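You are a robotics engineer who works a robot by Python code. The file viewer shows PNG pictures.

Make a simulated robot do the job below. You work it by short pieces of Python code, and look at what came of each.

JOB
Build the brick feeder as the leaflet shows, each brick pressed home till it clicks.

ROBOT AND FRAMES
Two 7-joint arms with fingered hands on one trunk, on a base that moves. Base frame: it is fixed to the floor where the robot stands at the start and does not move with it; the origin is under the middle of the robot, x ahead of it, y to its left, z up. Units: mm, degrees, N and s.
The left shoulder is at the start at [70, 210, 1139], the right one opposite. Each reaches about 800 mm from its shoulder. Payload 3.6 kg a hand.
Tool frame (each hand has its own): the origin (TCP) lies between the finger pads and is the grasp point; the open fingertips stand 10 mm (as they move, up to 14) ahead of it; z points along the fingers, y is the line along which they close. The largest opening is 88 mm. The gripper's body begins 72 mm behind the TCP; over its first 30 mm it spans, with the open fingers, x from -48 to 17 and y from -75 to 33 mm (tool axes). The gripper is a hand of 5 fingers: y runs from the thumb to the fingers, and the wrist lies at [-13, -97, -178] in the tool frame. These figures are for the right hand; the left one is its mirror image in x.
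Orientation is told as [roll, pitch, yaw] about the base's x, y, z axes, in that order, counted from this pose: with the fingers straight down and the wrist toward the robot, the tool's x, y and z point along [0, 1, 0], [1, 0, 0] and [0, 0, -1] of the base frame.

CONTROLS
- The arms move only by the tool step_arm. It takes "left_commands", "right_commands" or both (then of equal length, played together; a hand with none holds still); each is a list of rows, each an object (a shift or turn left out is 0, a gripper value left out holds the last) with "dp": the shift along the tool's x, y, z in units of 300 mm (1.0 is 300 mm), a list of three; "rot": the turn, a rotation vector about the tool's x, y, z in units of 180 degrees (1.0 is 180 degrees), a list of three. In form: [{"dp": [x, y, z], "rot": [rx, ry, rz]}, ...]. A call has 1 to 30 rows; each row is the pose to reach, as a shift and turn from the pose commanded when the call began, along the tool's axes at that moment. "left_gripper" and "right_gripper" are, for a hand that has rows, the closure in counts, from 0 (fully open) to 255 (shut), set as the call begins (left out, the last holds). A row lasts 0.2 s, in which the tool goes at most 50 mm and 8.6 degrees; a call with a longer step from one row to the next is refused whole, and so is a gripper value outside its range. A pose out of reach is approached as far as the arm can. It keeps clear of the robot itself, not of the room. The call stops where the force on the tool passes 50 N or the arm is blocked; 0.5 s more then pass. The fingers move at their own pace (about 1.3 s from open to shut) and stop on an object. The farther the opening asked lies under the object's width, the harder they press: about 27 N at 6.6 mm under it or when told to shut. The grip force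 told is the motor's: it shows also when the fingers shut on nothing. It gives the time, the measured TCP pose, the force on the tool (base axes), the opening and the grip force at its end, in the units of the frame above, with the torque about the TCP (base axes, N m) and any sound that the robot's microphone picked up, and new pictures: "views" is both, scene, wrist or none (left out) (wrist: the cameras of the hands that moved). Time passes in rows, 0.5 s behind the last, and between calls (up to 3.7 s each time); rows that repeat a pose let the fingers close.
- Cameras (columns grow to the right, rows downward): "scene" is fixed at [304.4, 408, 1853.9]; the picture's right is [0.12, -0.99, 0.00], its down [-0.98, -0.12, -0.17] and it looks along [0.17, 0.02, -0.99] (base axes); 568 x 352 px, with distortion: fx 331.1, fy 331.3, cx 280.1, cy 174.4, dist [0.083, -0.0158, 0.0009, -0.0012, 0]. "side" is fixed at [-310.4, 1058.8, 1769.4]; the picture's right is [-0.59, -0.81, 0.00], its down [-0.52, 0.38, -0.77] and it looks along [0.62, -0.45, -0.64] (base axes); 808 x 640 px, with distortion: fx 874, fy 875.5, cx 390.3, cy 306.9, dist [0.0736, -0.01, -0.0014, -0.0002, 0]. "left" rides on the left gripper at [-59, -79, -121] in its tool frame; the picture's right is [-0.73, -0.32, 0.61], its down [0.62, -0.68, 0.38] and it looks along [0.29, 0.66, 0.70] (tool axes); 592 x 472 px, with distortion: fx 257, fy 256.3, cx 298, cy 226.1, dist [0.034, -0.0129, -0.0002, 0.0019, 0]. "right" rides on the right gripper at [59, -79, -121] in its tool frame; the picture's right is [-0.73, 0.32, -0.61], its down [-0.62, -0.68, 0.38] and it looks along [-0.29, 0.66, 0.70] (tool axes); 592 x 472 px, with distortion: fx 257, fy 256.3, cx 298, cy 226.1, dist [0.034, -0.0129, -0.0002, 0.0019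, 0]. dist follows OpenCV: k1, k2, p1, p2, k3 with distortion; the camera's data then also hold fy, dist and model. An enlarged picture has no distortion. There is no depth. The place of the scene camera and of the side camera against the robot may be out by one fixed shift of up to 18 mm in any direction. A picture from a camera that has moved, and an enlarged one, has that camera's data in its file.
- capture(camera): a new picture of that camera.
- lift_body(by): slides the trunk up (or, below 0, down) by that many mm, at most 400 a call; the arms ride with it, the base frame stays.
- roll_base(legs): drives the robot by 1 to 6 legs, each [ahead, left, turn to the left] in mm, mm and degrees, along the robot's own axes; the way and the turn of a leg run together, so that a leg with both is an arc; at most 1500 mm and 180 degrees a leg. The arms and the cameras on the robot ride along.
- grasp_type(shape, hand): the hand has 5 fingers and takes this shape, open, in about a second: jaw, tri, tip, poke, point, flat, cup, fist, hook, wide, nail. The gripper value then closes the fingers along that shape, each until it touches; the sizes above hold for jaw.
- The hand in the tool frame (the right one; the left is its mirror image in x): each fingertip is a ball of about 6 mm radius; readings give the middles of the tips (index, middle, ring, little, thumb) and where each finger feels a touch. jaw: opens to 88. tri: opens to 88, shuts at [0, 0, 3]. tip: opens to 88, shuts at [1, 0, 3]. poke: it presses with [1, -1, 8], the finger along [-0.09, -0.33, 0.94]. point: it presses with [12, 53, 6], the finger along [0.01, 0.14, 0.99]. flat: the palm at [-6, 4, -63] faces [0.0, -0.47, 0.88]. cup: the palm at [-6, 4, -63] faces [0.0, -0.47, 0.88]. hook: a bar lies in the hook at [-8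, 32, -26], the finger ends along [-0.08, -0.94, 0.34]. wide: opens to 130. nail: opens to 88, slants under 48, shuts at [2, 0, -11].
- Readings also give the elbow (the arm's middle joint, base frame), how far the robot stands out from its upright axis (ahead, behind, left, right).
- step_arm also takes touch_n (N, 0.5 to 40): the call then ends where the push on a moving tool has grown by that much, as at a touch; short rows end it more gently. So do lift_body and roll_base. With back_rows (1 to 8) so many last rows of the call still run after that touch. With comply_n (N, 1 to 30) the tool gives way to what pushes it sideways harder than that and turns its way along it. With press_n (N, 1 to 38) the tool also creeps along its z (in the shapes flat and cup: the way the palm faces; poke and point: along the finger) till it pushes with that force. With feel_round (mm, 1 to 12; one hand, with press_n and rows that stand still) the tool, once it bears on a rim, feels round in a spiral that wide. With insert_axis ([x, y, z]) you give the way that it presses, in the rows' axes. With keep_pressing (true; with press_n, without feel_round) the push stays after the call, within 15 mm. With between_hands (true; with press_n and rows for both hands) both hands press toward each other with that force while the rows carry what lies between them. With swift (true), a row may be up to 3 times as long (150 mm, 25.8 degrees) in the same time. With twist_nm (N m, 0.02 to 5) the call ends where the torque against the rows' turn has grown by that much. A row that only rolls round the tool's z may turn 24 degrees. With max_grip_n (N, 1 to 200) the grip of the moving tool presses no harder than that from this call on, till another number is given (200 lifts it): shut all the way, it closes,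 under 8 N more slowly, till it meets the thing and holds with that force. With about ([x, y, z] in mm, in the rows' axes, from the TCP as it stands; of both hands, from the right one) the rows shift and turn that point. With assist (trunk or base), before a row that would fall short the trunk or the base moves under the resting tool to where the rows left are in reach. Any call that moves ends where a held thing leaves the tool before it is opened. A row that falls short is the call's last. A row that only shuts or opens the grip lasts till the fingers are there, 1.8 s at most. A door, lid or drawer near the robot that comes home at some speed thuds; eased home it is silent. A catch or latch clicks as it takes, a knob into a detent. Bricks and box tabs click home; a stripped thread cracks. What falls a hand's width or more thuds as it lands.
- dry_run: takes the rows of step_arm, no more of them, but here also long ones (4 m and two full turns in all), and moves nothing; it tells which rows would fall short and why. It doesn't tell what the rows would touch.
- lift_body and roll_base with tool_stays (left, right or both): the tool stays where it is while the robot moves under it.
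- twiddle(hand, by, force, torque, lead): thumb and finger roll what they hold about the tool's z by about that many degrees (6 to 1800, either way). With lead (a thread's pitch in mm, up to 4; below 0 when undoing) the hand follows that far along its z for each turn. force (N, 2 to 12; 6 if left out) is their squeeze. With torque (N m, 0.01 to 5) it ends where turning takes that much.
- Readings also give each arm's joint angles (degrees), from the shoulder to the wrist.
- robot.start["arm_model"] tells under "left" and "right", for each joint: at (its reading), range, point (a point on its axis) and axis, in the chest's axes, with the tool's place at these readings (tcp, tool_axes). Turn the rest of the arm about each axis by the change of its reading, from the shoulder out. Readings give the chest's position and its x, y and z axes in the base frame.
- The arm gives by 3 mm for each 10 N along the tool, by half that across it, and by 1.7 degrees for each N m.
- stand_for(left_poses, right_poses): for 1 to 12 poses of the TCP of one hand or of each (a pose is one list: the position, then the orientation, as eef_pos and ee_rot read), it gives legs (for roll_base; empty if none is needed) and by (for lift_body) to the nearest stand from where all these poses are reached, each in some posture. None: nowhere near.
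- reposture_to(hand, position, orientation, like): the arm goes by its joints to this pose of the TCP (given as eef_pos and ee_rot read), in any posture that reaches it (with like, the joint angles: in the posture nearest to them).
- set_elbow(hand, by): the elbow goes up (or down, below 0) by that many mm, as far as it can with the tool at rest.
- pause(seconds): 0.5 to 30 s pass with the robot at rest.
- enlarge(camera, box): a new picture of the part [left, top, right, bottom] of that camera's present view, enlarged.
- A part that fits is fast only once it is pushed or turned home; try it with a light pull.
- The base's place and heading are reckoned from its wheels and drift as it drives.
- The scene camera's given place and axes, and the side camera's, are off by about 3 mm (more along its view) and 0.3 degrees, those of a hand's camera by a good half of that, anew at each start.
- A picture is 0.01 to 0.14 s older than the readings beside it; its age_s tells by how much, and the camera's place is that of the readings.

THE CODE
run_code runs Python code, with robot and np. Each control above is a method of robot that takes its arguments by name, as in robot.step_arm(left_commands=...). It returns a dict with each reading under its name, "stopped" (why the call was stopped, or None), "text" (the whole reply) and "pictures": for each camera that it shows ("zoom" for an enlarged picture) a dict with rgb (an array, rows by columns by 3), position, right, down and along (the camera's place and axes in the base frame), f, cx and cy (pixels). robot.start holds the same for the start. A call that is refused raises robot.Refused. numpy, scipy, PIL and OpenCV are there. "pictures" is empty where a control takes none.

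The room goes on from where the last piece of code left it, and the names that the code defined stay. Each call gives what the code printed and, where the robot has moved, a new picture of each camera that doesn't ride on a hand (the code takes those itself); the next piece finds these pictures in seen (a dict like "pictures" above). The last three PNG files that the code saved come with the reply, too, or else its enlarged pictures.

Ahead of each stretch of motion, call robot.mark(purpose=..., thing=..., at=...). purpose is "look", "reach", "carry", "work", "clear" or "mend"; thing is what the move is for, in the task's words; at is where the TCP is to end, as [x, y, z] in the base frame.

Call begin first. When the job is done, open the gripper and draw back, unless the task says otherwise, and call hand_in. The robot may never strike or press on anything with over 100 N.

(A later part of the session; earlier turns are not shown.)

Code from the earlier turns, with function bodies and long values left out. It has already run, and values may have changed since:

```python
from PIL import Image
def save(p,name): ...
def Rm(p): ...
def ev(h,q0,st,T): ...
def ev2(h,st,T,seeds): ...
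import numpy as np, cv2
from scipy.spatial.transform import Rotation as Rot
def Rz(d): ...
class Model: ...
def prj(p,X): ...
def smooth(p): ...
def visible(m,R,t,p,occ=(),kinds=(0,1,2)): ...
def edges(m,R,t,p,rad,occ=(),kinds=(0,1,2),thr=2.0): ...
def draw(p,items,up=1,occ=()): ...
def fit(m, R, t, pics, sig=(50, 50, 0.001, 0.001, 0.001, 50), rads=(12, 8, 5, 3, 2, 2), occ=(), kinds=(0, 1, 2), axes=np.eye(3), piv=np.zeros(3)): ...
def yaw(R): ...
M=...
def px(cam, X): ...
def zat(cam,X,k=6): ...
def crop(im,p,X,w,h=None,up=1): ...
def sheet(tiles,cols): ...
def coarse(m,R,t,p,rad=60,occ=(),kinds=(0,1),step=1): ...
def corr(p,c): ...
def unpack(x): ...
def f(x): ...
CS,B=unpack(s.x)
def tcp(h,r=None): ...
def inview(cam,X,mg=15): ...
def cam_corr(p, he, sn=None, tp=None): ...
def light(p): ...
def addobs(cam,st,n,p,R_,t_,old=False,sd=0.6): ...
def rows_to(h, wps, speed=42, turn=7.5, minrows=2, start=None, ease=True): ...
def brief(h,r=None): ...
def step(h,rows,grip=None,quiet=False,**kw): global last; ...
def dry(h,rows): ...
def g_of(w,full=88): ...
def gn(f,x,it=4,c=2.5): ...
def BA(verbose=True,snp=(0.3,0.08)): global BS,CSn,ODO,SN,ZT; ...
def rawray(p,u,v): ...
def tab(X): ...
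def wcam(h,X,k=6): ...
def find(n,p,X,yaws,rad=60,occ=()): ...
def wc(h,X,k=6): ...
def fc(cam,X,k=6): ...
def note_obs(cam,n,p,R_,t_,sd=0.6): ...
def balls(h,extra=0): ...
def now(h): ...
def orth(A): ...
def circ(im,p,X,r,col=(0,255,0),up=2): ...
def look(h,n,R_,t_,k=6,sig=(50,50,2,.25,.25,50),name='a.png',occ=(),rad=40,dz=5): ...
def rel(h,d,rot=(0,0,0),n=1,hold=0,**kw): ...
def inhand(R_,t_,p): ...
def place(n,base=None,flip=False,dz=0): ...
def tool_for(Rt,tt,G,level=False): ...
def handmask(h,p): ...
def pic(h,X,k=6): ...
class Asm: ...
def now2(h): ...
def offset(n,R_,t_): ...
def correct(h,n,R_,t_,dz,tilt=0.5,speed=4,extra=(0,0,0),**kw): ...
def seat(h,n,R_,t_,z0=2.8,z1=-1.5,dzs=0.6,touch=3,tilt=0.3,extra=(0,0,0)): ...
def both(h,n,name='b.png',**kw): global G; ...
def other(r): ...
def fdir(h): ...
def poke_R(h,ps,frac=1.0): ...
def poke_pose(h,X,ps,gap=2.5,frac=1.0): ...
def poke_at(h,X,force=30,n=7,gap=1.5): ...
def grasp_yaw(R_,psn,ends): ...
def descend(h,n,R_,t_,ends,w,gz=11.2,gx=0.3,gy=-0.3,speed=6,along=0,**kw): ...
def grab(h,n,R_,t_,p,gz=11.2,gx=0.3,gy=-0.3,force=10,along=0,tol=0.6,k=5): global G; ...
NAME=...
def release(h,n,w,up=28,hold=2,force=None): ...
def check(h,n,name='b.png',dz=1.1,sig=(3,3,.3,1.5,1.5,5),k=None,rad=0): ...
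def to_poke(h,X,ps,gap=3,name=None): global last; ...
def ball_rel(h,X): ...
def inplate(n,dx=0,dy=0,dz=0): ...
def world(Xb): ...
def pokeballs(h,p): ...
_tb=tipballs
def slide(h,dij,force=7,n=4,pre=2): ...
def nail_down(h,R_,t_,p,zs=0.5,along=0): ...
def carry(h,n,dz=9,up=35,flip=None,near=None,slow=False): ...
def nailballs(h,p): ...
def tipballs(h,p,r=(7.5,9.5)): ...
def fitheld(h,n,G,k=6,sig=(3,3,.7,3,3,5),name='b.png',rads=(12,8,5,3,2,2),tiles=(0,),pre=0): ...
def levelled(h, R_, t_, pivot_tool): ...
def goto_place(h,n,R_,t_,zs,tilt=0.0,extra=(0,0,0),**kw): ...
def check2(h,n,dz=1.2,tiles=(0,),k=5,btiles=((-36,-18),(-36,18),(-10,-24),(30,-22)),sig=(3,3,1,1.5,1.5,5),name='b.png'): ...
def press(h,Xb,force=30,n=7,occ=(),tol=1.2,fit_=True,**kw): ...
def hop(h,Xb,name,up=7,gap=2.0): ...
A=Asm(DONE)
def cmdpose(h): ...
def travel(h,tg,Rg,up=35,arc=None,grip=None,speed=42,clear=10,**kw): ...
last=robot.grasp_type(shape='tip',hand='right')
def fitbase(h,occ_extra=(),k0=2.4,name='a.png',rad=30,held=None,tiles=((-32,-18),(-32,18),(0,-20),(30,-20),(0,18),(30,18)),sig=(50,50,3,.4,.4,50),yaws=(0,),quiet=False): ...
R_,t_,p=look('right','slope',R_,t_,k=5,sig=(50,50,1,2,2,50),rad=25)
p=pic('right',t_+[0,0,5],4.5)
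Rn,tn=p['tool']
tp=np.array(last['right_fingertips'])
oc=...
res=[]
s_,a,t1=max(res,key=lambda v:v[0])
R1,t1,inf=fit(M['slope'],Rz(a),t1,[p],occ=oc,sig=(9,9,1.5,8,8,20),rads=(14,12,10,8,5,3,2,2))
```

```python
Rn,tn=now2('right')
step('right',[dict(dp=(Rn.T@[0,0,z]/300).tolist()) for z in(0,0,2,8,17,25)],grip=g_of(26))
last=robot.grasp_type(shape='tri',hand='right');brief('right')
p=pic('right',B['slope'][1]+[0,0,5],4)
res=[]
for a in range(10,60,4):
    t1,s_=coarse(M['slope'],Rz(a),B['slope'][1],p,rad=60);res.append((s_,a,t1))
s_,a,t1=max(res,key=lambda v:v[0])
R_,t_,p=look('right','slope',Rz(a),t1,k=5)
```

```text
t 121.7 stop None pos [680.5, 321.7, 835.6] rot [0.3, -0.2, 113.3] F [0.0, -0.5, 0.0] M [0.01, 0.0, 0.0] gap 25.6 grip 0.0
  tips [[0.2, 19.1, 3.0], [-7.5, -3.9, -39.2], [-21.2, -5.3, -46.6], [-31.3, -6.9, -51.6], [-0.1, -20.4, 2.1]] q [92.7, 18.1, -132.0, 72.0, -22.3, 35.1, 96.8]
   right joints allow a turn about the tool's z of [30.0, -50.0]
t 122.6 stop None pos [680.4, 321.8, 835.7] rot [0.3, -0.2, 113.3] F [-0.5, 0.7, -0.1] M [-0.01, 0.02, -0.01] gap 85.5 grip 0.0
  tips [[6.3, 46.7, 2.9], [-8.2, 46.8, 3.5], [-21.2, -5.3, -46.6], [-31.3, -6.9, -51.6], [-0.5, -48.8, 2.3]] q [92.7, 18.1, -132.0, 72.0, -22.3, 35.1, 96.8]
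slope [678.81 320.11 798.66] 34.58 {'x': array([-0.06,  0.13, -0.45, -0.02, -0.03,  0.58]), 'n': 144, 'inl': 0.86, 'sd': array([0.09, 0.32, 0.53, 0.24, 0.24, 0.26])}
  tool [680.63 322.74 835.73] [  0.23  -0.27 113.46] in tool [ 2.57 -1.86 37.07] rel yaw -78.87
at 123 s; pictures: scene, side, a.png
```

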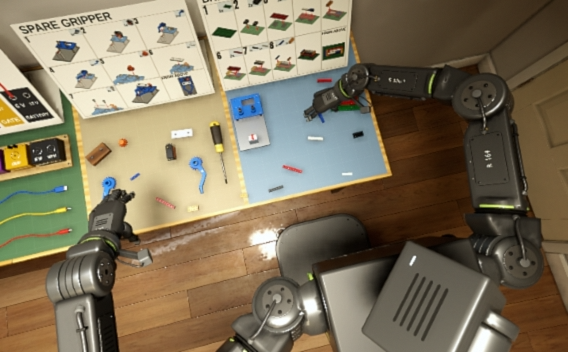

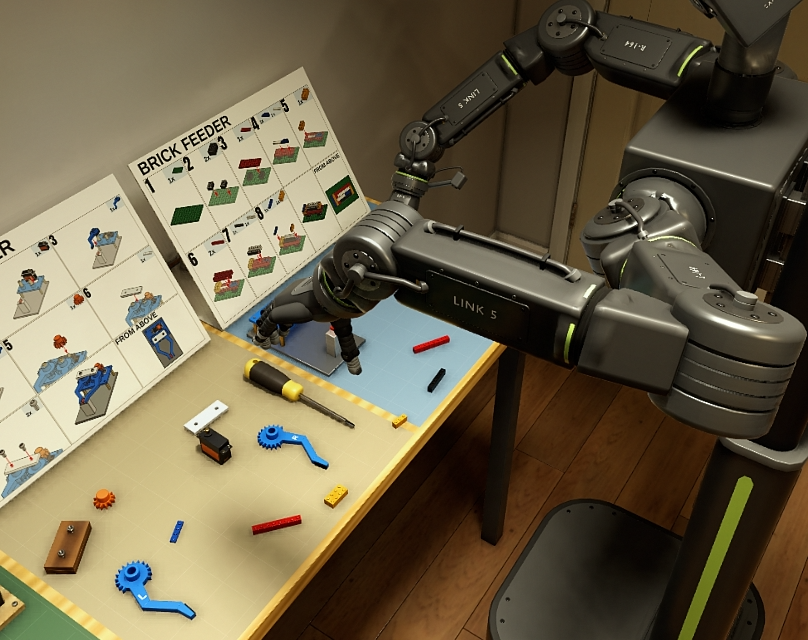

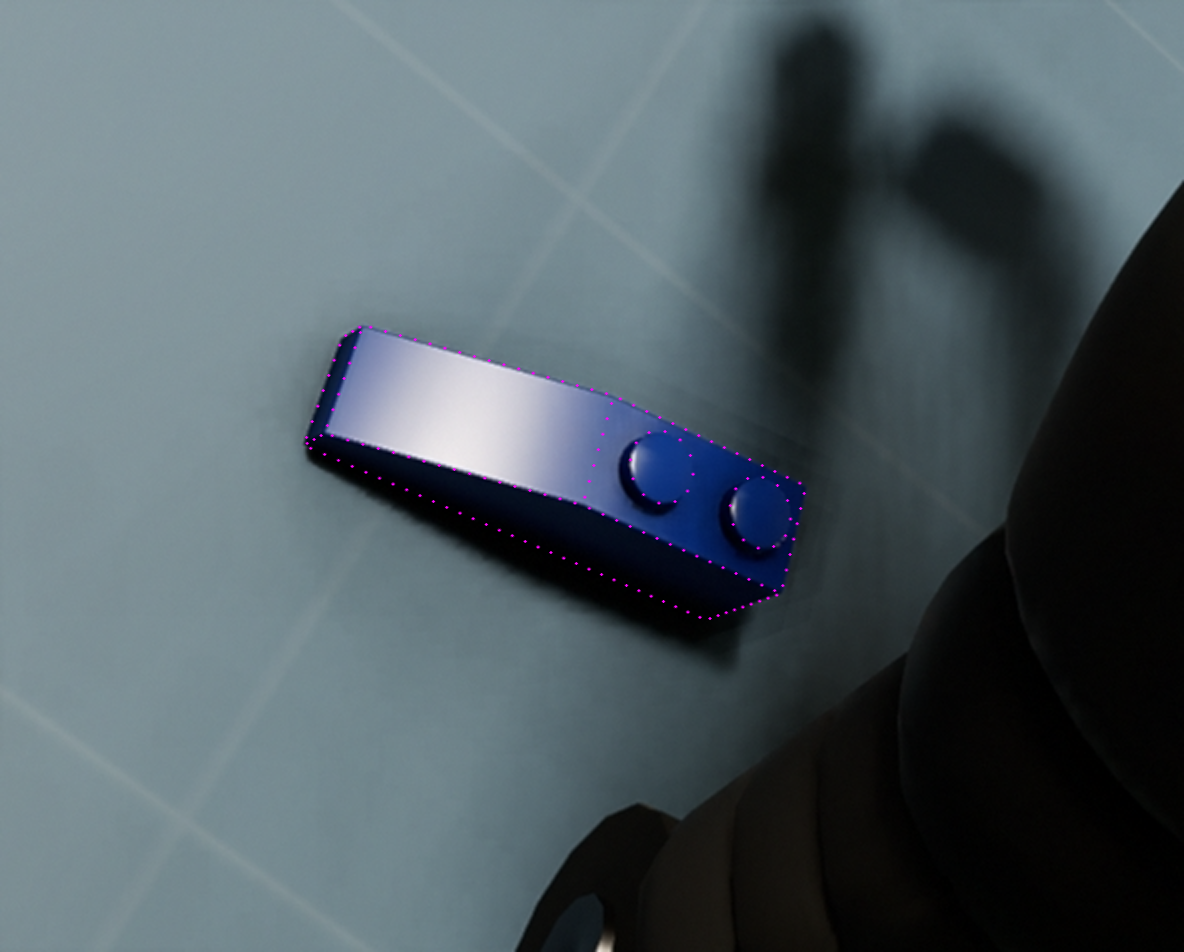

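```python
def triballs(h,p):
    Rn,tn=p['tool'];tp=np.array(last[h+'_fingertips'])
    return _tb(h,p)+[('ball',tn+Rn@(tp[k]+[0,.33*s_,-s_]),7.5) for k in(0,1) for s_ in(0,5,10,15)]
def tipballs(h,p,r=(7.5,9.5)):
    s_=last[h+'_shape']
    if s_=='poke': return pokeballs(h,p)
    if s_=='nail' and last[h+'_finger_gap']<50: return nailballs(h,p)
    if s_=='tri': return triballs(h,p)
    return _tb(h,p,r)
robot.mark(purpose='reach',thing=NAME['slope'],at=(t_+R_@[5,0,11]).tolist())
descend('right','slope',R_,t_,False,20,gz=11.0,gx=0,gy=-0.5,speed=4.5,along=5)
R_,t_,p=look('right','slope',R_,t_,k=5,sig=(50,50,1,.25,.25,50))
```

```text
t 124.6 stop None pos [681.8, 323.1, 810.2] rot [-0.1, 0.1, 124.4] F [0.0, 0.2, 2.2] M [0.01, -0.01, 0.0] gap 20.9 grip 0.1
  tips [[7.6, 15.8, 3.3], [-7.0, 15.0, 3.1], [-21.3, -6.0, -46.2], [-29.8, -7.5, -51.8], [0.7, -16.7, 2.0]] q [86.2, 14.5, -128.7, 60.9, -24.0, 45.4, 85.9]
   right_touch [None, [-10.8, 14.6, 10.1], None, None, [3.4, -18.6, 9.6]]
   right joints allow a turn about the tool's z of [40.0, -30.0]
slope [679.24 318.76 798.47] 34.45 {'x': array([ 0.17,  0.08, -0.19, -0.02, -0.01, -0.14]), 'n': 105, 'inl': 0.89, 'sd': array([0.08, 0.42, 0.6 , 0.24, 0.24, 0.34])}
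  tool [682.63 322.83 808.79] [ -0.35   0.2  124.43] in tool [ 5.17 -1.4  10.3 ] rel yaw -89.98
at 125 s; pictures: scene, side, a.png
```

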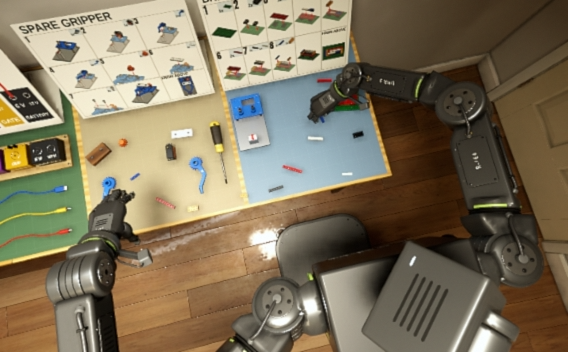

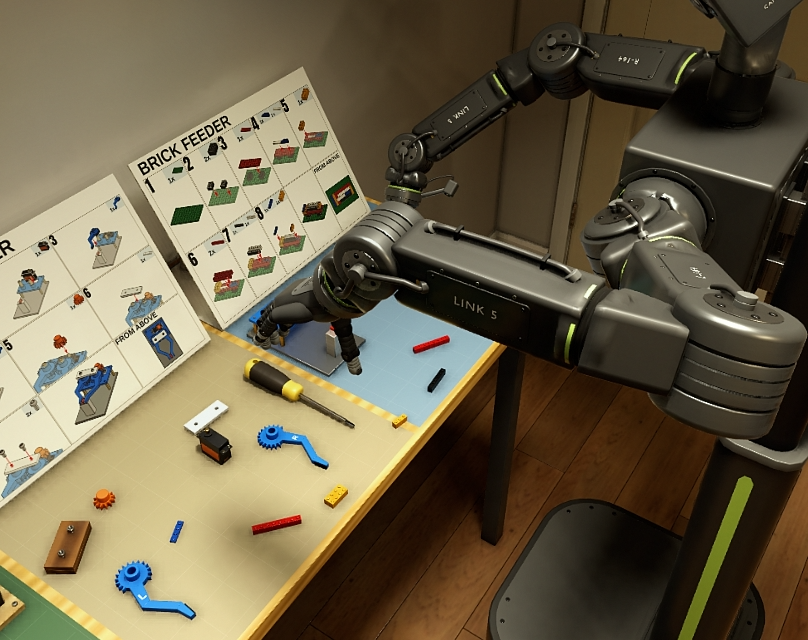

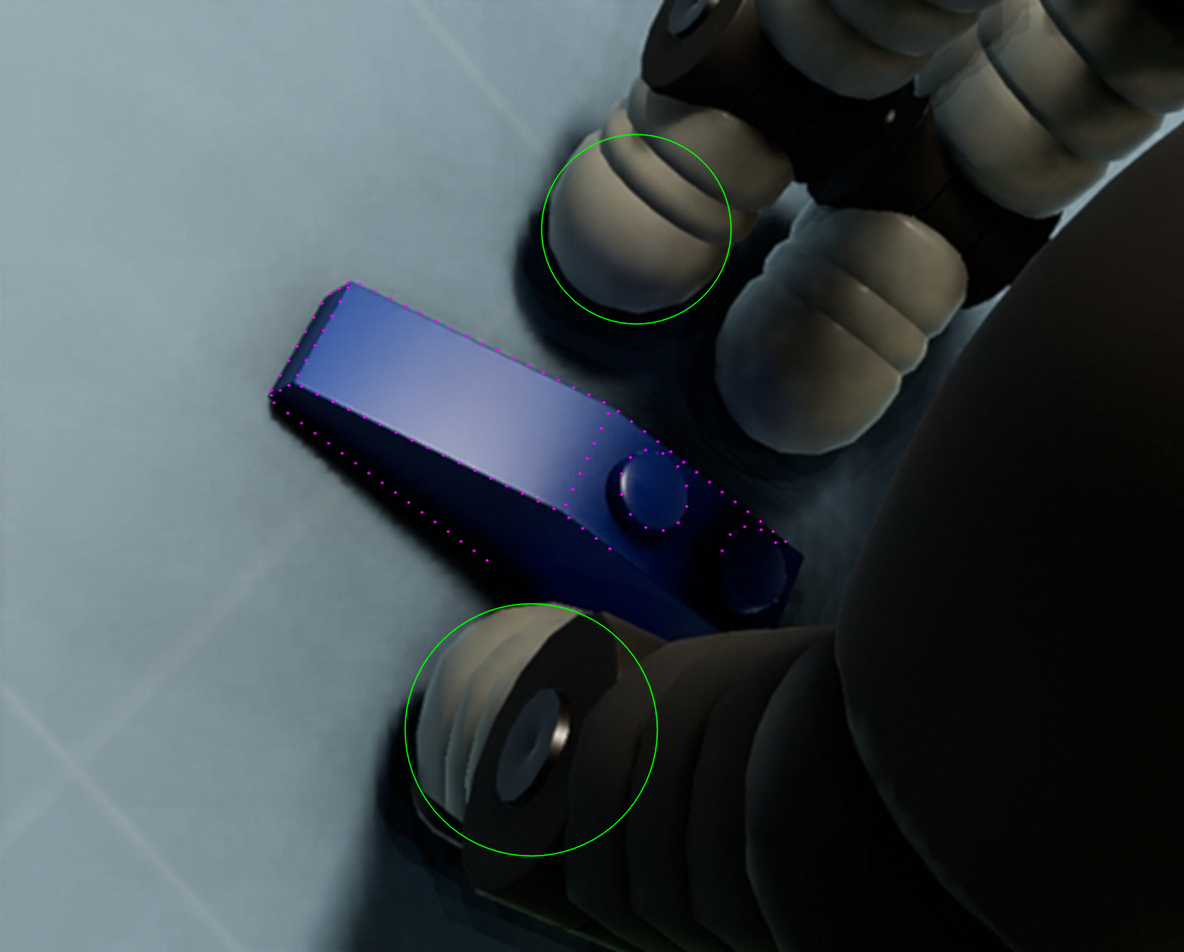

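```python
rel('right',[-0.5,-0.4,-1.7],n=1,quiet=True)
rel('right',[0,0,0],n=4,grip=255,max_grip_n=6)
R_,t_,p=look('right','slope',R_,t_,k=5,sig=(50,50,1,3,3,50),rad=25);G=inhand(R_,t_,p)
```

```text
t 126.8 stop None pos [683.3, 322.0, 810.1] rot [-0.1, 0.1, 124.4] F [0.0, 1.1, 0.7] M [0.0, -0.04, -0.01] gap 1.0 grip 6.0
  tips [[7.5, 7.9, 3.7], [-7.9, 7.1, 4.2], [-21.2, -5.5, -49.0], [-29.6, -7.1, -55.9], [0.3, -9.5, 2.4]] q [86.3, 14.5, -128.7, 60.7, -24.0, 45.7, 85.9]
   left_mean force [0.08, 0.02, -0.06]
   right_mean force [0.01, 0.01, 0.4]
   right_touch [[8.3, 4.0, 4.5], [-8.6, 3.6, 3.9], None, None, [-0.5, -5.3, 3.3]]
   right joints allow a turn about the tool's z of [40.0, -30.0]
slope [678.2  321.58 798.58] 32.19 {'x': array([ 0.18, -0.75,  0.11, -0.65, -0.05, -2.26]), 'n': 61, 'inl': 0.89, 'sd': array([0.21, 0.65, 0.86, 1.52, 1.18, 0.95])}
  tool [683.29 324.01 810.41] [ -0.18   0.2  124.33] in tool [ 5.61  0.9  11.81] rel yaw -92.14
at 127 s; pictures: scene, side, a.png
```

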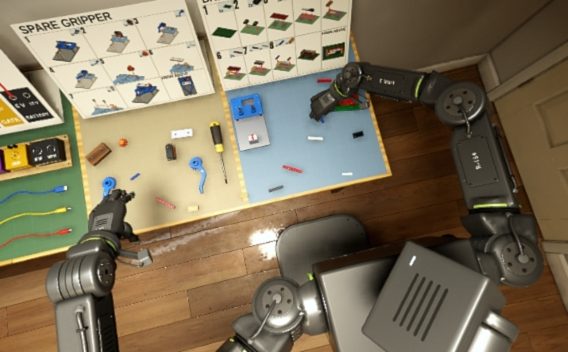

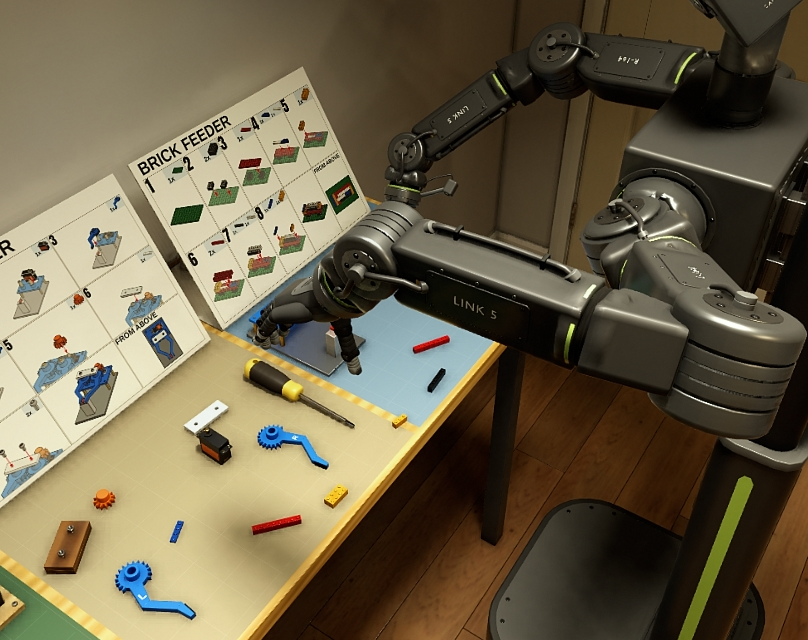

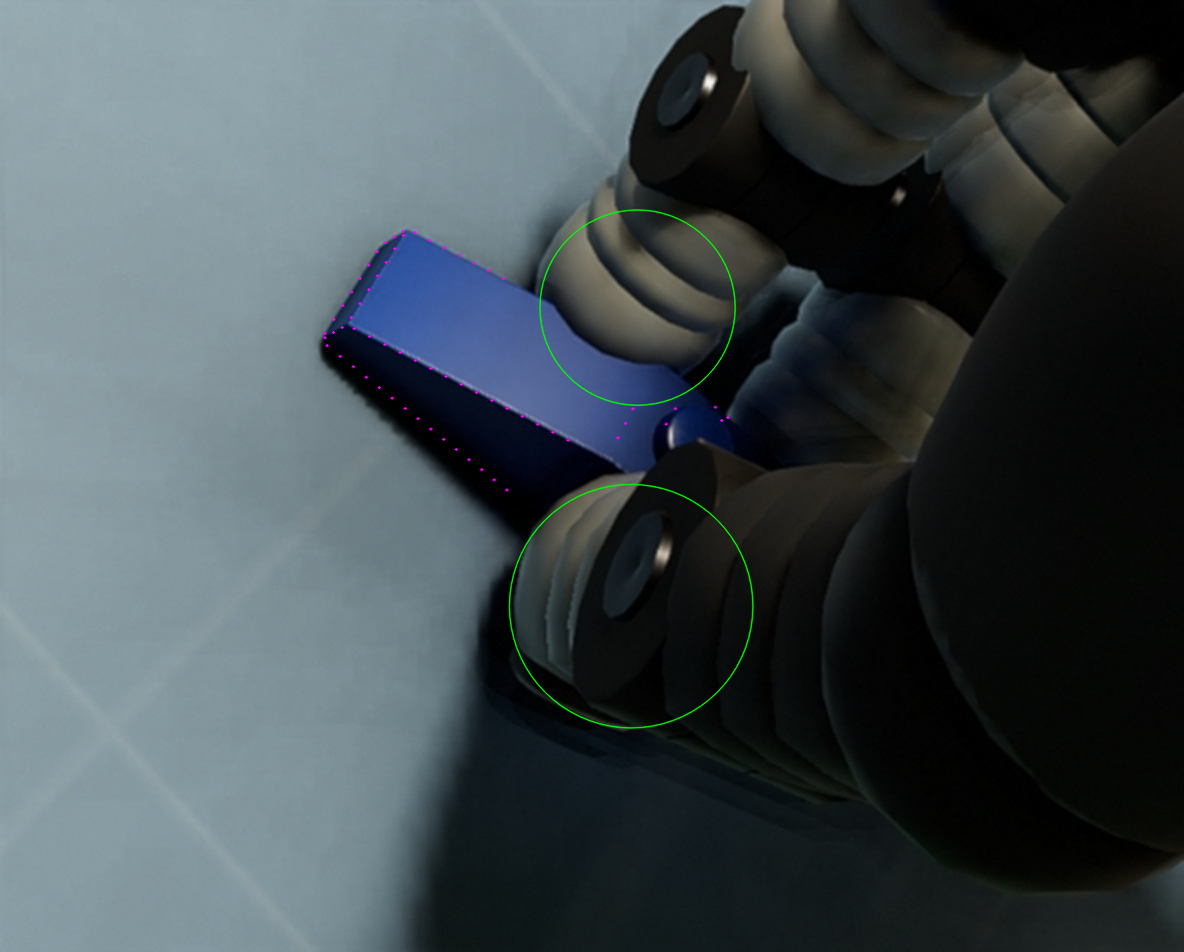

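```python
G=(G[0],np.array([6.1,0.2,10.8]))
carry('right','slope',flip=0,dz=10,up=45)
G,R_,t_=fitheld('right','slope',G,sig=(3,3,.4,3,3,5),pre=4)
Rb,tb,p0=fitbase('right',held=('slope',G),rad=40);offset('slope',R_,t_)
```

```text
Traceback (most recent call last):
  File "code77", line 3, in <module>
    carry('right','slope',flip=0,dz=10,up=45)
    ~~~~~^^^^^^^^^^^^^^^^^^^^^^^^^^^^^^^^^^^^
  File "code62", line 6, in carry
    Rt,tt=place(n,flip=fl,dz=dz);Rg,tg=tool_for(Rt,tt,G,True);c.append((abs((rpy_of(Rg)[2]-near+180)%360-180),fl,Rg,tg))
                                                                             ~~~~~~~~~~~~~^~~~~
TypeError: unsupported operand type(s) for -: 'float' and 'NoneType'
at 127 s; pictures: none, as the robot has not moved
```

```python
carry('right','slope',flip=0,near=12,dz=10,up=45)
G,R_,t_=fitheld('right','slope',G,sig=(3,3,.4,3,3,5),pre=4)
Rb,tb,p0=fitbase('right',held=('slope',G),rad=40);offset('slope',R_,t_)
```

```text
to [753.87 219.41 836.82] [ 0.    0.   13.03] flip 0
right hand would fall short: row 13, 14, 15, 16, 17, 18 (row 13: joint 6, 7 at its end (1 is at the shoulder); short by 6.0 mm and 5.0 degrees; another posture of the arm reaches the last pose; with assist the robot looks for a place from which the rows are in reach)
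right fingertips at the last pose, as now bent (base frame): [[759.0, 228.0, 833.0], [762.0, 212.0, 833.0], [753.0, 196.0, 887.0], [754.0, 188.0, 892.0], [745.0, 216.0, 834.0]]
Traceback (most recent call last):
  File "code78", line 2, in <module>
    carry('right','slope',flip=0,near=12,dz=10,up=45)
    ~~~~~^^^^^^^^^^^^^^^^^^^^^^^^^^^^^^^^^^^^^^^^^^^^
  File "code62", line 17, in carry
    if not d_.startswith('every row'): print(d_);raise RuntimeError('out of reach')
                                                 ^^^^^^^^^^^^^^^^^^^^^^^^^^^^^^^^^^
RuntimeError: out of reach
at 127 s; pictures: scene, side
```

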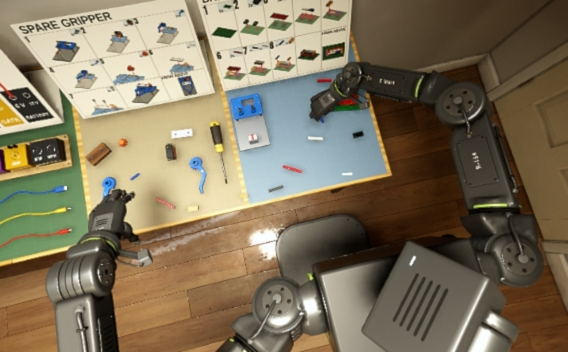

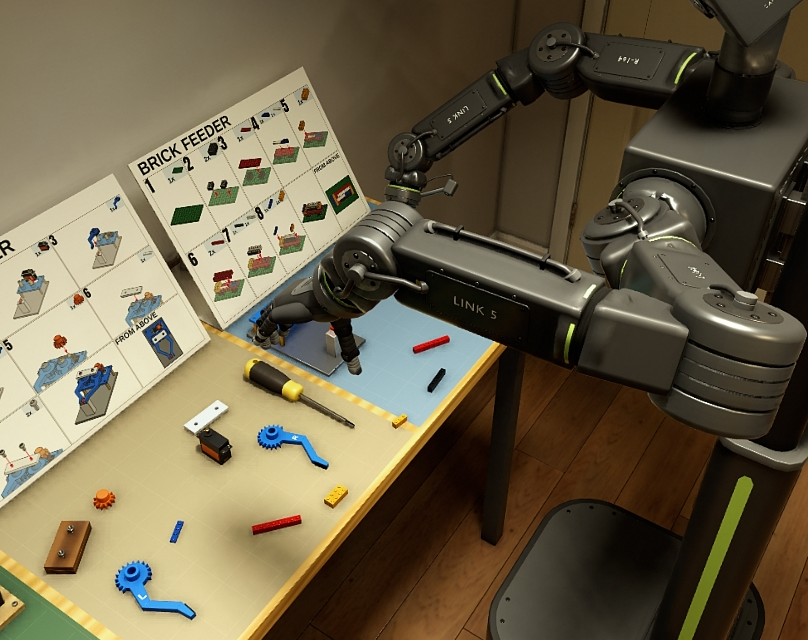

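```python
def carry_rows(h,Rg,tg,up=40,prof=((.2,.2),(.85,.87)),tilt=(0,0),bow=(0,0,0),speed=36,pre=(5,),top=12):
    Rn,tn=cmdpose(h);zc_=max(tg[2]+top,tn[2]+up);d=(tg-tn)*[1,1,0];t1=tn+[0,0,pre[-1]]
    def sl(s_): return Rot.from_rotvec(Rot.from_matrix(Rg@Rn.T).as_rotvec()*s_).as_matrix()@Rn
    wps=[(tn+[0,0,max(up*.7,pre[-1]+5)],Rn)]
    for sp,sr in prof:
        k=np.sin(np.pi*sr);wps.append((np.r_[(tn+sp*d)[:2],zc_]+k*np.array(bow),sl(sr)@Rot.from_rotvec(np.radians([tilt[0]*k,tilt[1]*k,0])).as_matrix()))
    wps.append((tg,Rg));rows=rows_to(h,wps,start=(Rn,t1),speed=speed);off=Rn.T@[0,0,pre[-1]]/300
    return [dict(dp=(Rn.T@[0,0,z]/300).tolist()) for z in pre]+[dict(dp=(np.array(w['dp'])+off).tolist(),rot=w['rot']) for w in rows]
Rg,tg=tool_for(*place('slope',dz=10),G,True)
for prof in [((0,.2),(0.05,.4),(.3,.65),(.85,.92)),((.1,.2),(.3,.4),(.6,.65),(.9,.92)),((.4,.15),(.8,.35),(1,.6),(1,.9))]:
    for tilt in [(0,0),(8,0),(-8,0),(0,8),(0,-8)]:
        rows=carry_rows('right',Rg,tg,up=45,prof=prof,tilt=tilt)
        print(prof[1],tilt,len(rows),robot.dry_run(right_commands=rows)['text'].split('\n')[0][:110])
```

```text
(0.05, 0.4) (0, 0) 18 right hand would fall short: row 12, 13, 14, 15, 16, 17, 18 (row 12: joint 6, 7 at its end (1 is at the should
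(0.05, 0.4) (8, 0) 18 right hand would fall short: row 11, 12, 13, 14, 15, 16, 17, 18 (row 11: joint 6, 7 at its end (1 is at the sh
(0.05, 0.4) (-8, 0) 18 every row is in reach
(0.05, 0.4) (0, 8) 18 right hand would fall short: row 12, 13, 14, 15, 16, 17, 18 (row 12: joint 6, 7 at its end (1 is at the should
(0.05, 0.4) (0, -8) 18 right hand would fall short: row 12, 13, 14, 15, 16, 17, 18 (row 12: joint 5, 6, 7 at its end (1 is at the sho
(0.3, 0.4) (0, 0) 18 right hand would fall short: row 13, 14, 15, 16, 17, 18 (row 13: joint 6, 7 at its end (1 is at the shoulder);
(0.3, 0.4) (8, 0) 18 right hand would fall short: row 11, 12, 13, 14, 15, 16, 17, 18 (row 11: joint 6, 7 at its end (1 is at the sh
(0.3, 0.4) (-8, 0) 18 every row is in reach
(0.3, 0.4) (0, 8) 18 right hand would fall short: row 13, 14, 15, 16, 17, 18 (row 13: joint 6, 7 at its end (1 is at the shoulder);
(0.3, 0.4) (0, -8) 18 right hand would fall short: row 13, 14, 15, 16, 17, 18 (row 13: joint 5, 6, 7 at its end (1 is at the shoulde
(0.8, 0.35) (0, 0) 18 right hand would fall short: row 14, 15, 16, 17, 18 (row 14: joint 6, 7 at its end (1 is at the shoulder); sho
(0.8, 0.35) (8, 0) 18 right hand would fall short: row 12, 13, 14, 15, 16, 17, 18 (row 12: joint 6, 7 at its end (1 is at the should
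(0.8, 0.35) (-8, 0) 18 every row is in reach
(0.8, 0.35) (0, 8) 18 right hand would fall short: row 14, 15, 16, 17, 18 (row 14: joint 6, 7 at its end (1 is at the shoulder); sho
(0.8, 0.35) (0, -8) 18 right hand would fall short: row 14, 15, 16, 17, 18 (row 14: joint 5, 6, 7 at its end (1 is at the shoulder);
at 127 s; pictures: scene, side
```

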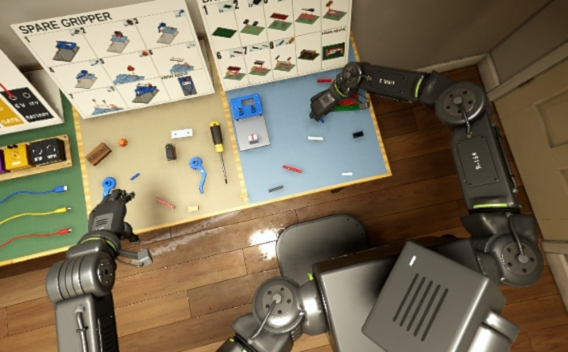

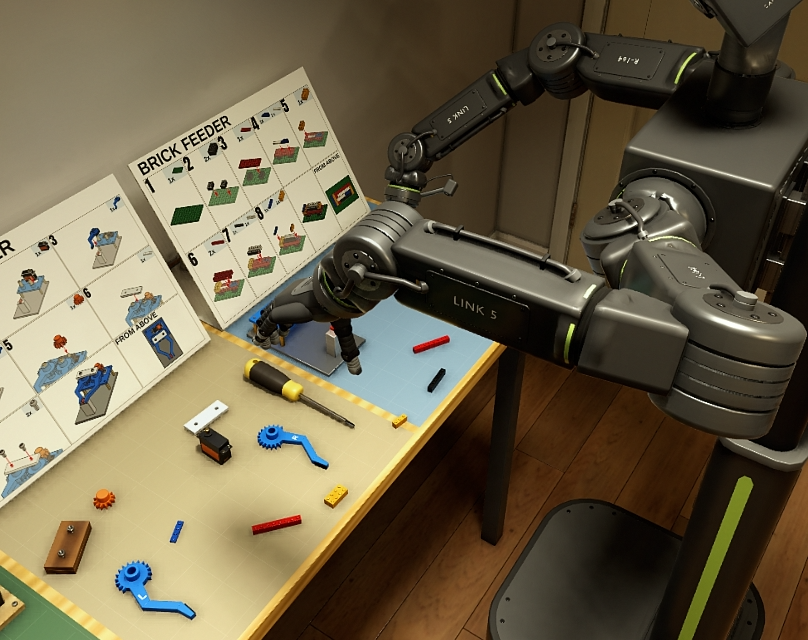

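```python
prof=((.1,.2),(.3,.4),(.6,.65),(.9,.92))
ok=[tl_ for tl_ in(-3,-5,-8,-11,-14) if robot.dry_run(right_commands=carry_rows('right',Rg,tg,up=45,prof=prof,tilt=(tl_,0)))['text'].startswith('every')];print(ok)
rows=carry_rows('right',Rg,tg,up=45,prof=prof,tilt=(-11 if -11 in ok and -14 in ok else -8,0))
robot.mark(purpose='carry',thing=NAME['slope'],at=(tg-[0,0,10]).tolist())
step('right',rows)
G,R_,t_=fitheld('right','slope',G,sig=(3,3,.4,3,3,5),pre=4)
Rb,tb,p0=fitbase('right',held=('slope',G),rad=40);offset('slope',R_,t_)
```

```text
[-5, -8, -11, -14]
t 131.1 stop None pos [754.0, 220.1, 835.4] rot [0.0, 0.0, 13.3] F [0.9, -1.3, -0.4] M [-0.02, 0.01, 0.0] gap 0.7 grip 5.9
  tips [[8.2, 7.9, 3.7], [-7.9, 7.1, 4.2], [-21.3, -4.1, -55.0], [-30.7, -5.4, -59.1], [0.3, -9.5, 2.4]] q [95.1, 31.8, -130.0, 98.2, 41.4, -51.0, 103.2]
   right_touch [[8.3, 3.6, 3.8], [-8.4, 3.4, 4.3], None, None, [0.6, -4.1, 3.0]]
   right joints allow a turn about the tool's z of [90.0, -40.0]
slope in hand [ 6.1   0.05 10.54] tilt in tool [ -1.04   0.56 -57.29] {'x': array([-0.03, -0.02, -0.05,  0.4 , -0.27,  0.27]), 'n': 65, 'inl': 0.92, 'sd': array([0.12, 0.25, 0.38, 0.86, 1.33, 0.83])}
base [746.52 249.69 800.57] 10.51 tilt [-0.07  0.04] {'n': 2706, 'inl': 0.79, 'sd': array([0.03, 0.02, 0.06, 0.07, 0.05, 0.04])}
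slope off place (i,j,z) mm [0.7  4.89 8.78] turn [-0.59  0.94  1.43]
at 131 s; pictures: scene, side, b.png, a.png
```

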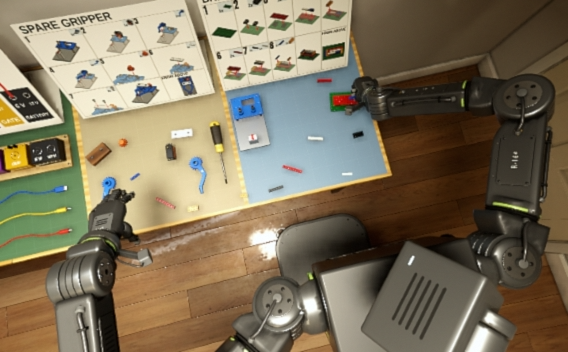

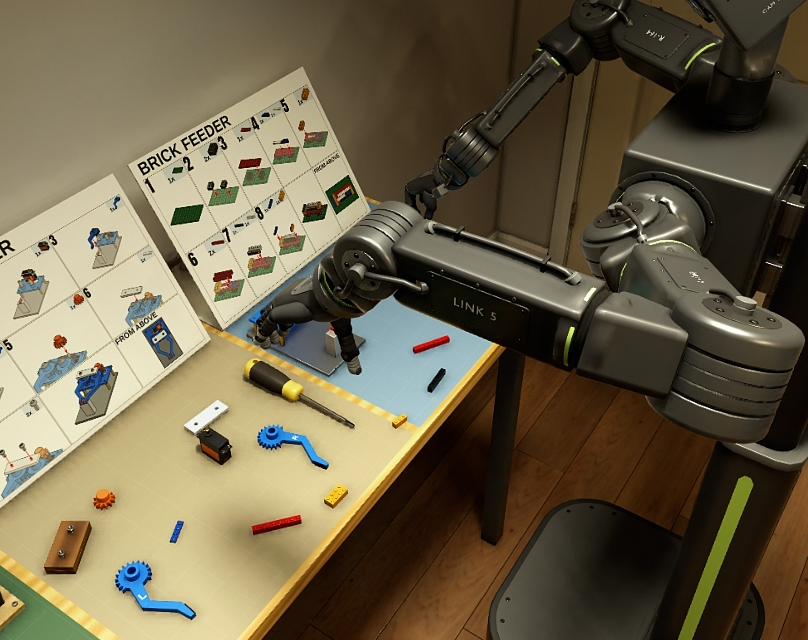

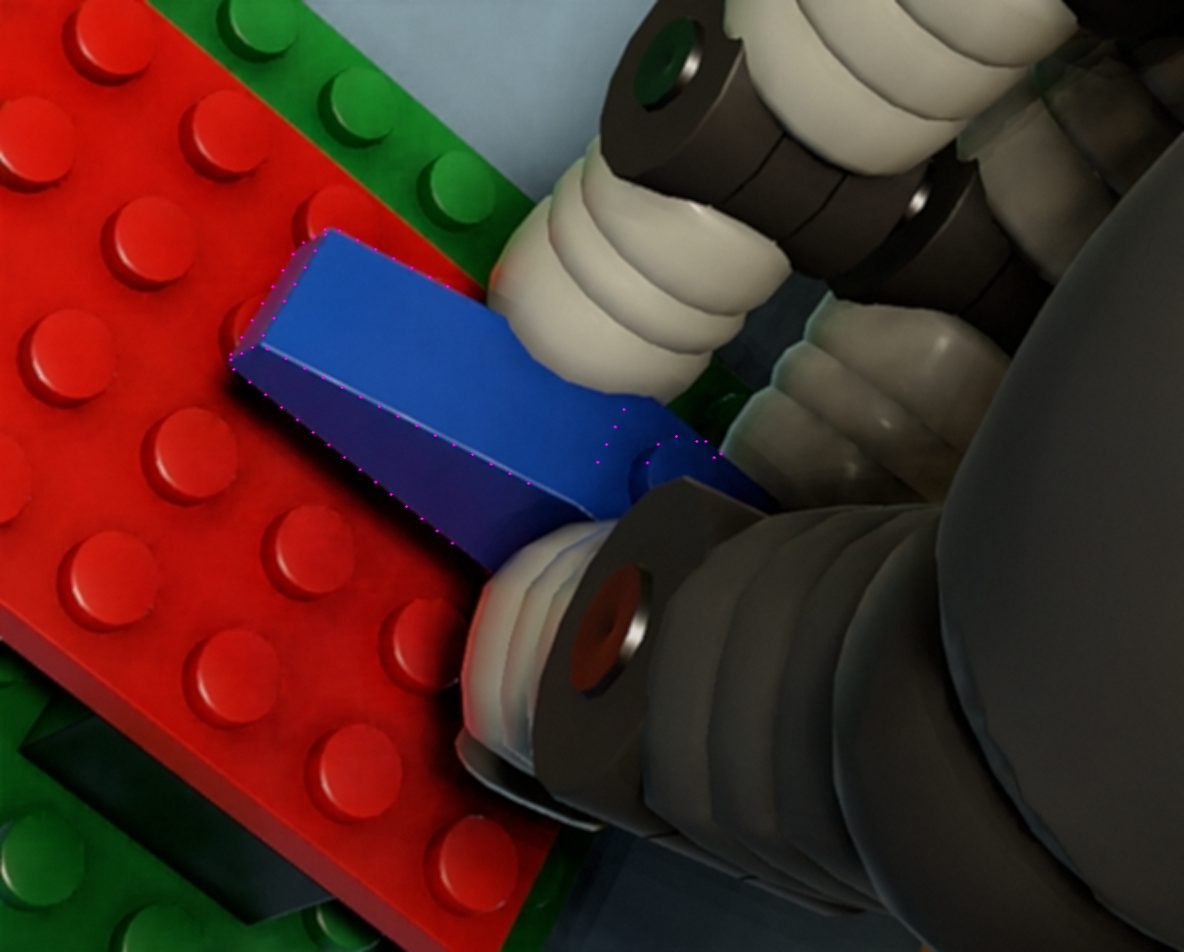

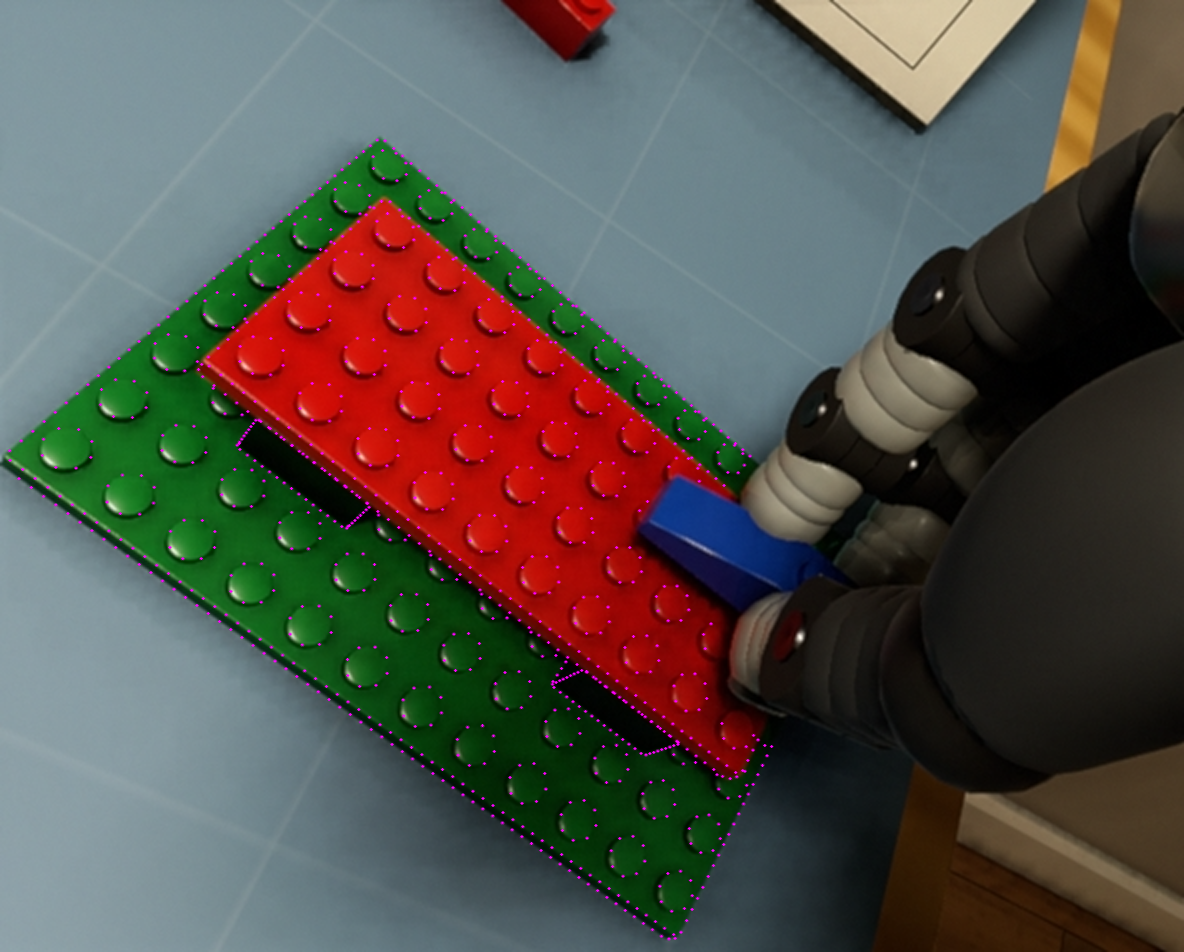

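```python
def triballs(h,p):
    Rn,tn=p['tool'];tp=np.array(last[h+'_fingertips'])
    o=[('ball',tn+Rn@(tp[4]+[0,-.2*s_,-s_]),7.6+s_*.1) for s_ in(0,4,8,12,16,20,25,30)]
    return o+[('ball',tn+Rn@(tp[k]+[0,.33*s_,-s_]),6.0+s_*.05) for k in(0,1) for s_ in(0,5,10,15)]
correct('right','slope',R_,t_,3.6,tilt=0.4,quiet=True)
R_,t_=both('right','slope',sig=(3,3,.3,2,2,5))
```

```text
slope off place (i,j,z) mm [0.7  4.89 8.78] turn [-0.59  0.94  1.43]
base [745.33 250.09 800.9 ] 10.41 tilt [0.04 0.08] {'n': 2655, 'inl': 0.77, 'sd': array([0.04, 0.02, 0.06, 0.07, 0.05, 0.04])}
slope in hand [ 6.13  0.04 10.51] tilt in tool [ -1.     0.66 -57.29] {'x': array([ 0.03,  0.  , -0.03,  0.09, -0.04, -0.2 ]), 'n': 80, 'inl': 0.94, 'sd': array([0.1 , 0.19, 0.28, 0.7 , 1.11, 0.7 ])}
slope off place (i,j,z) mm [0.57 1.22 3.95] turn [-0.44  0.68  0.12]
at 132 s; pictures: scene, side, b.png
```

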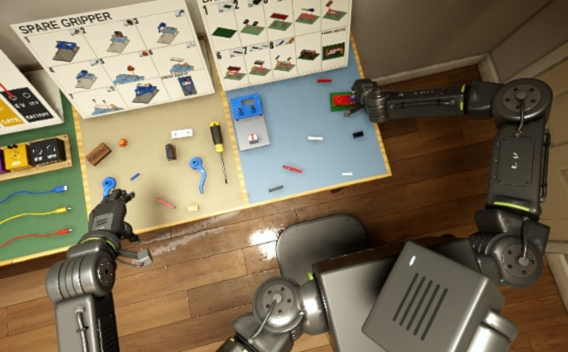

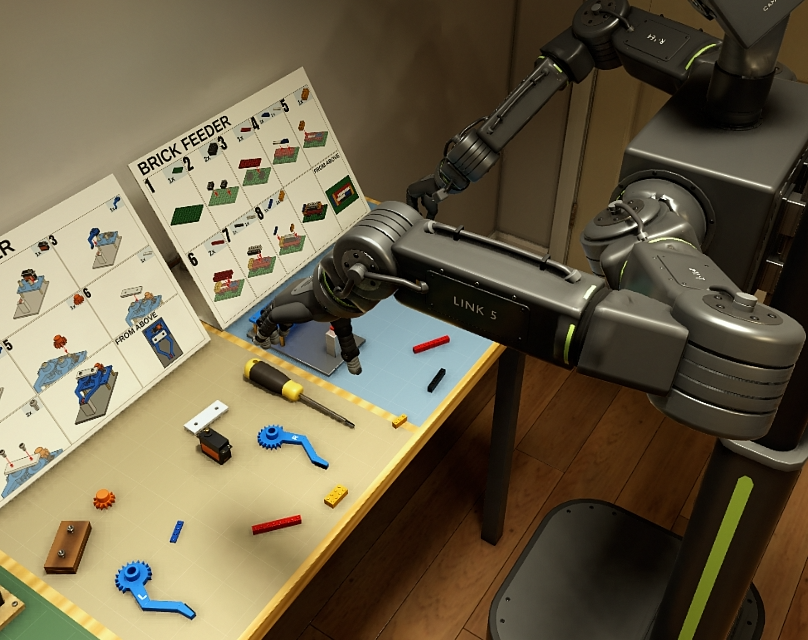

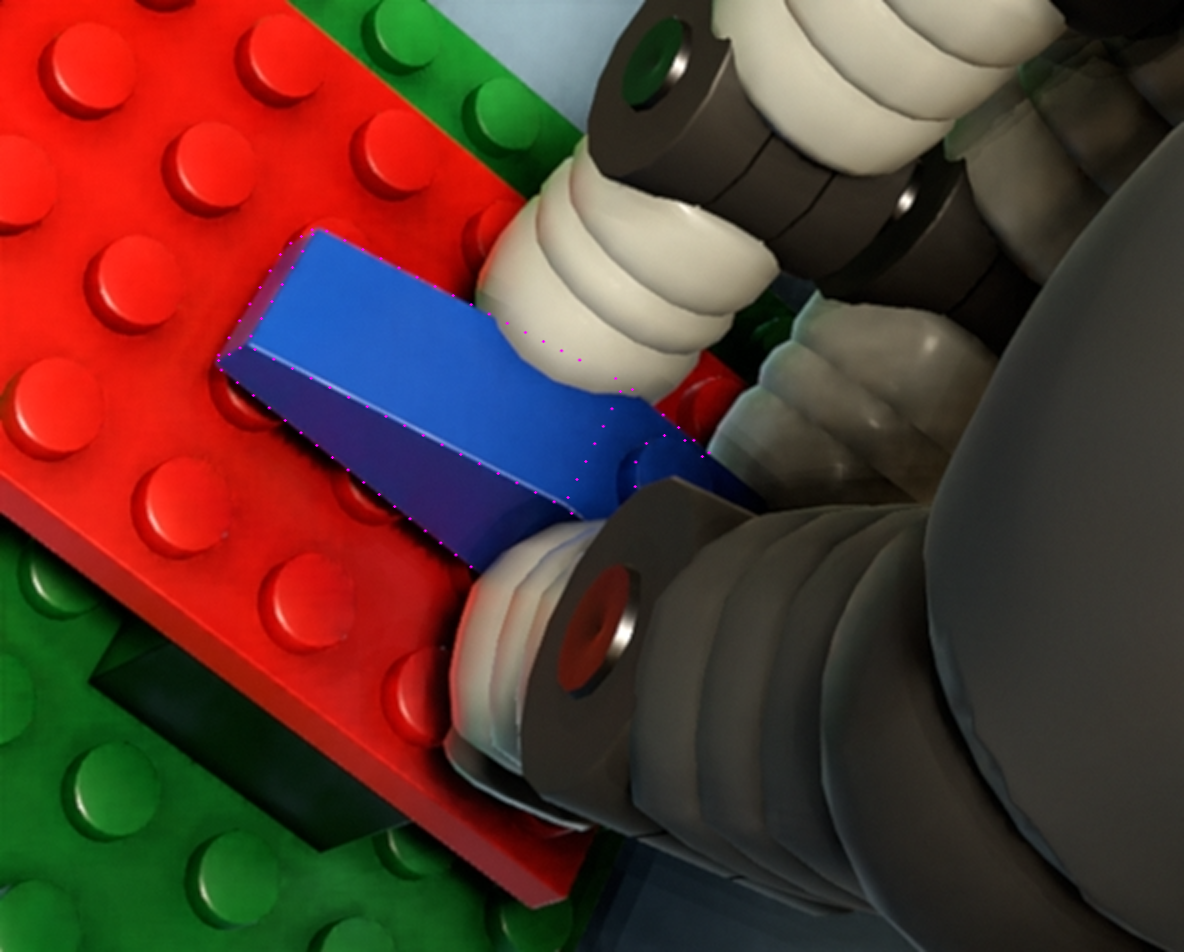

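```python
goto_place('right','slope',R_,t_,[3.2,2.6],tilt=0.3,quiet=True)
R_,t_=both('right','slope',sig=(3,3,.3,2,2,5))
```

```text
slope off place (i,j,z) mm [0.57 1.22 3.95] turn [-0.44  0.68  0.12]
base [746.11 248.69 801.84] 10.42 tilt [0.01 0.16] {'n': 2666, 'inl': 0.78, 'sd': array([0.04, 0.02, 0.06, 0.07, 0.05, 0.04])}
slope in hand [ 6.23  0.03 10.46] tilt in tool [ -1.48   1.11 -57.27] {'x': array([ 0.04,  0.04, -0.04,  0.44,  0.5 , -0.62]), 'n': 82, 'inl': 0.93, 'sd': array([0.1 , 0.19, 0.28, 0.73, 1.08, 0.69])}
slope off place (i,j,z) mm [ 0.31 -1.11  3.06] turn [-0.95  1.16  0.72]
at 133 s; pictures: scene, side, b.png
```

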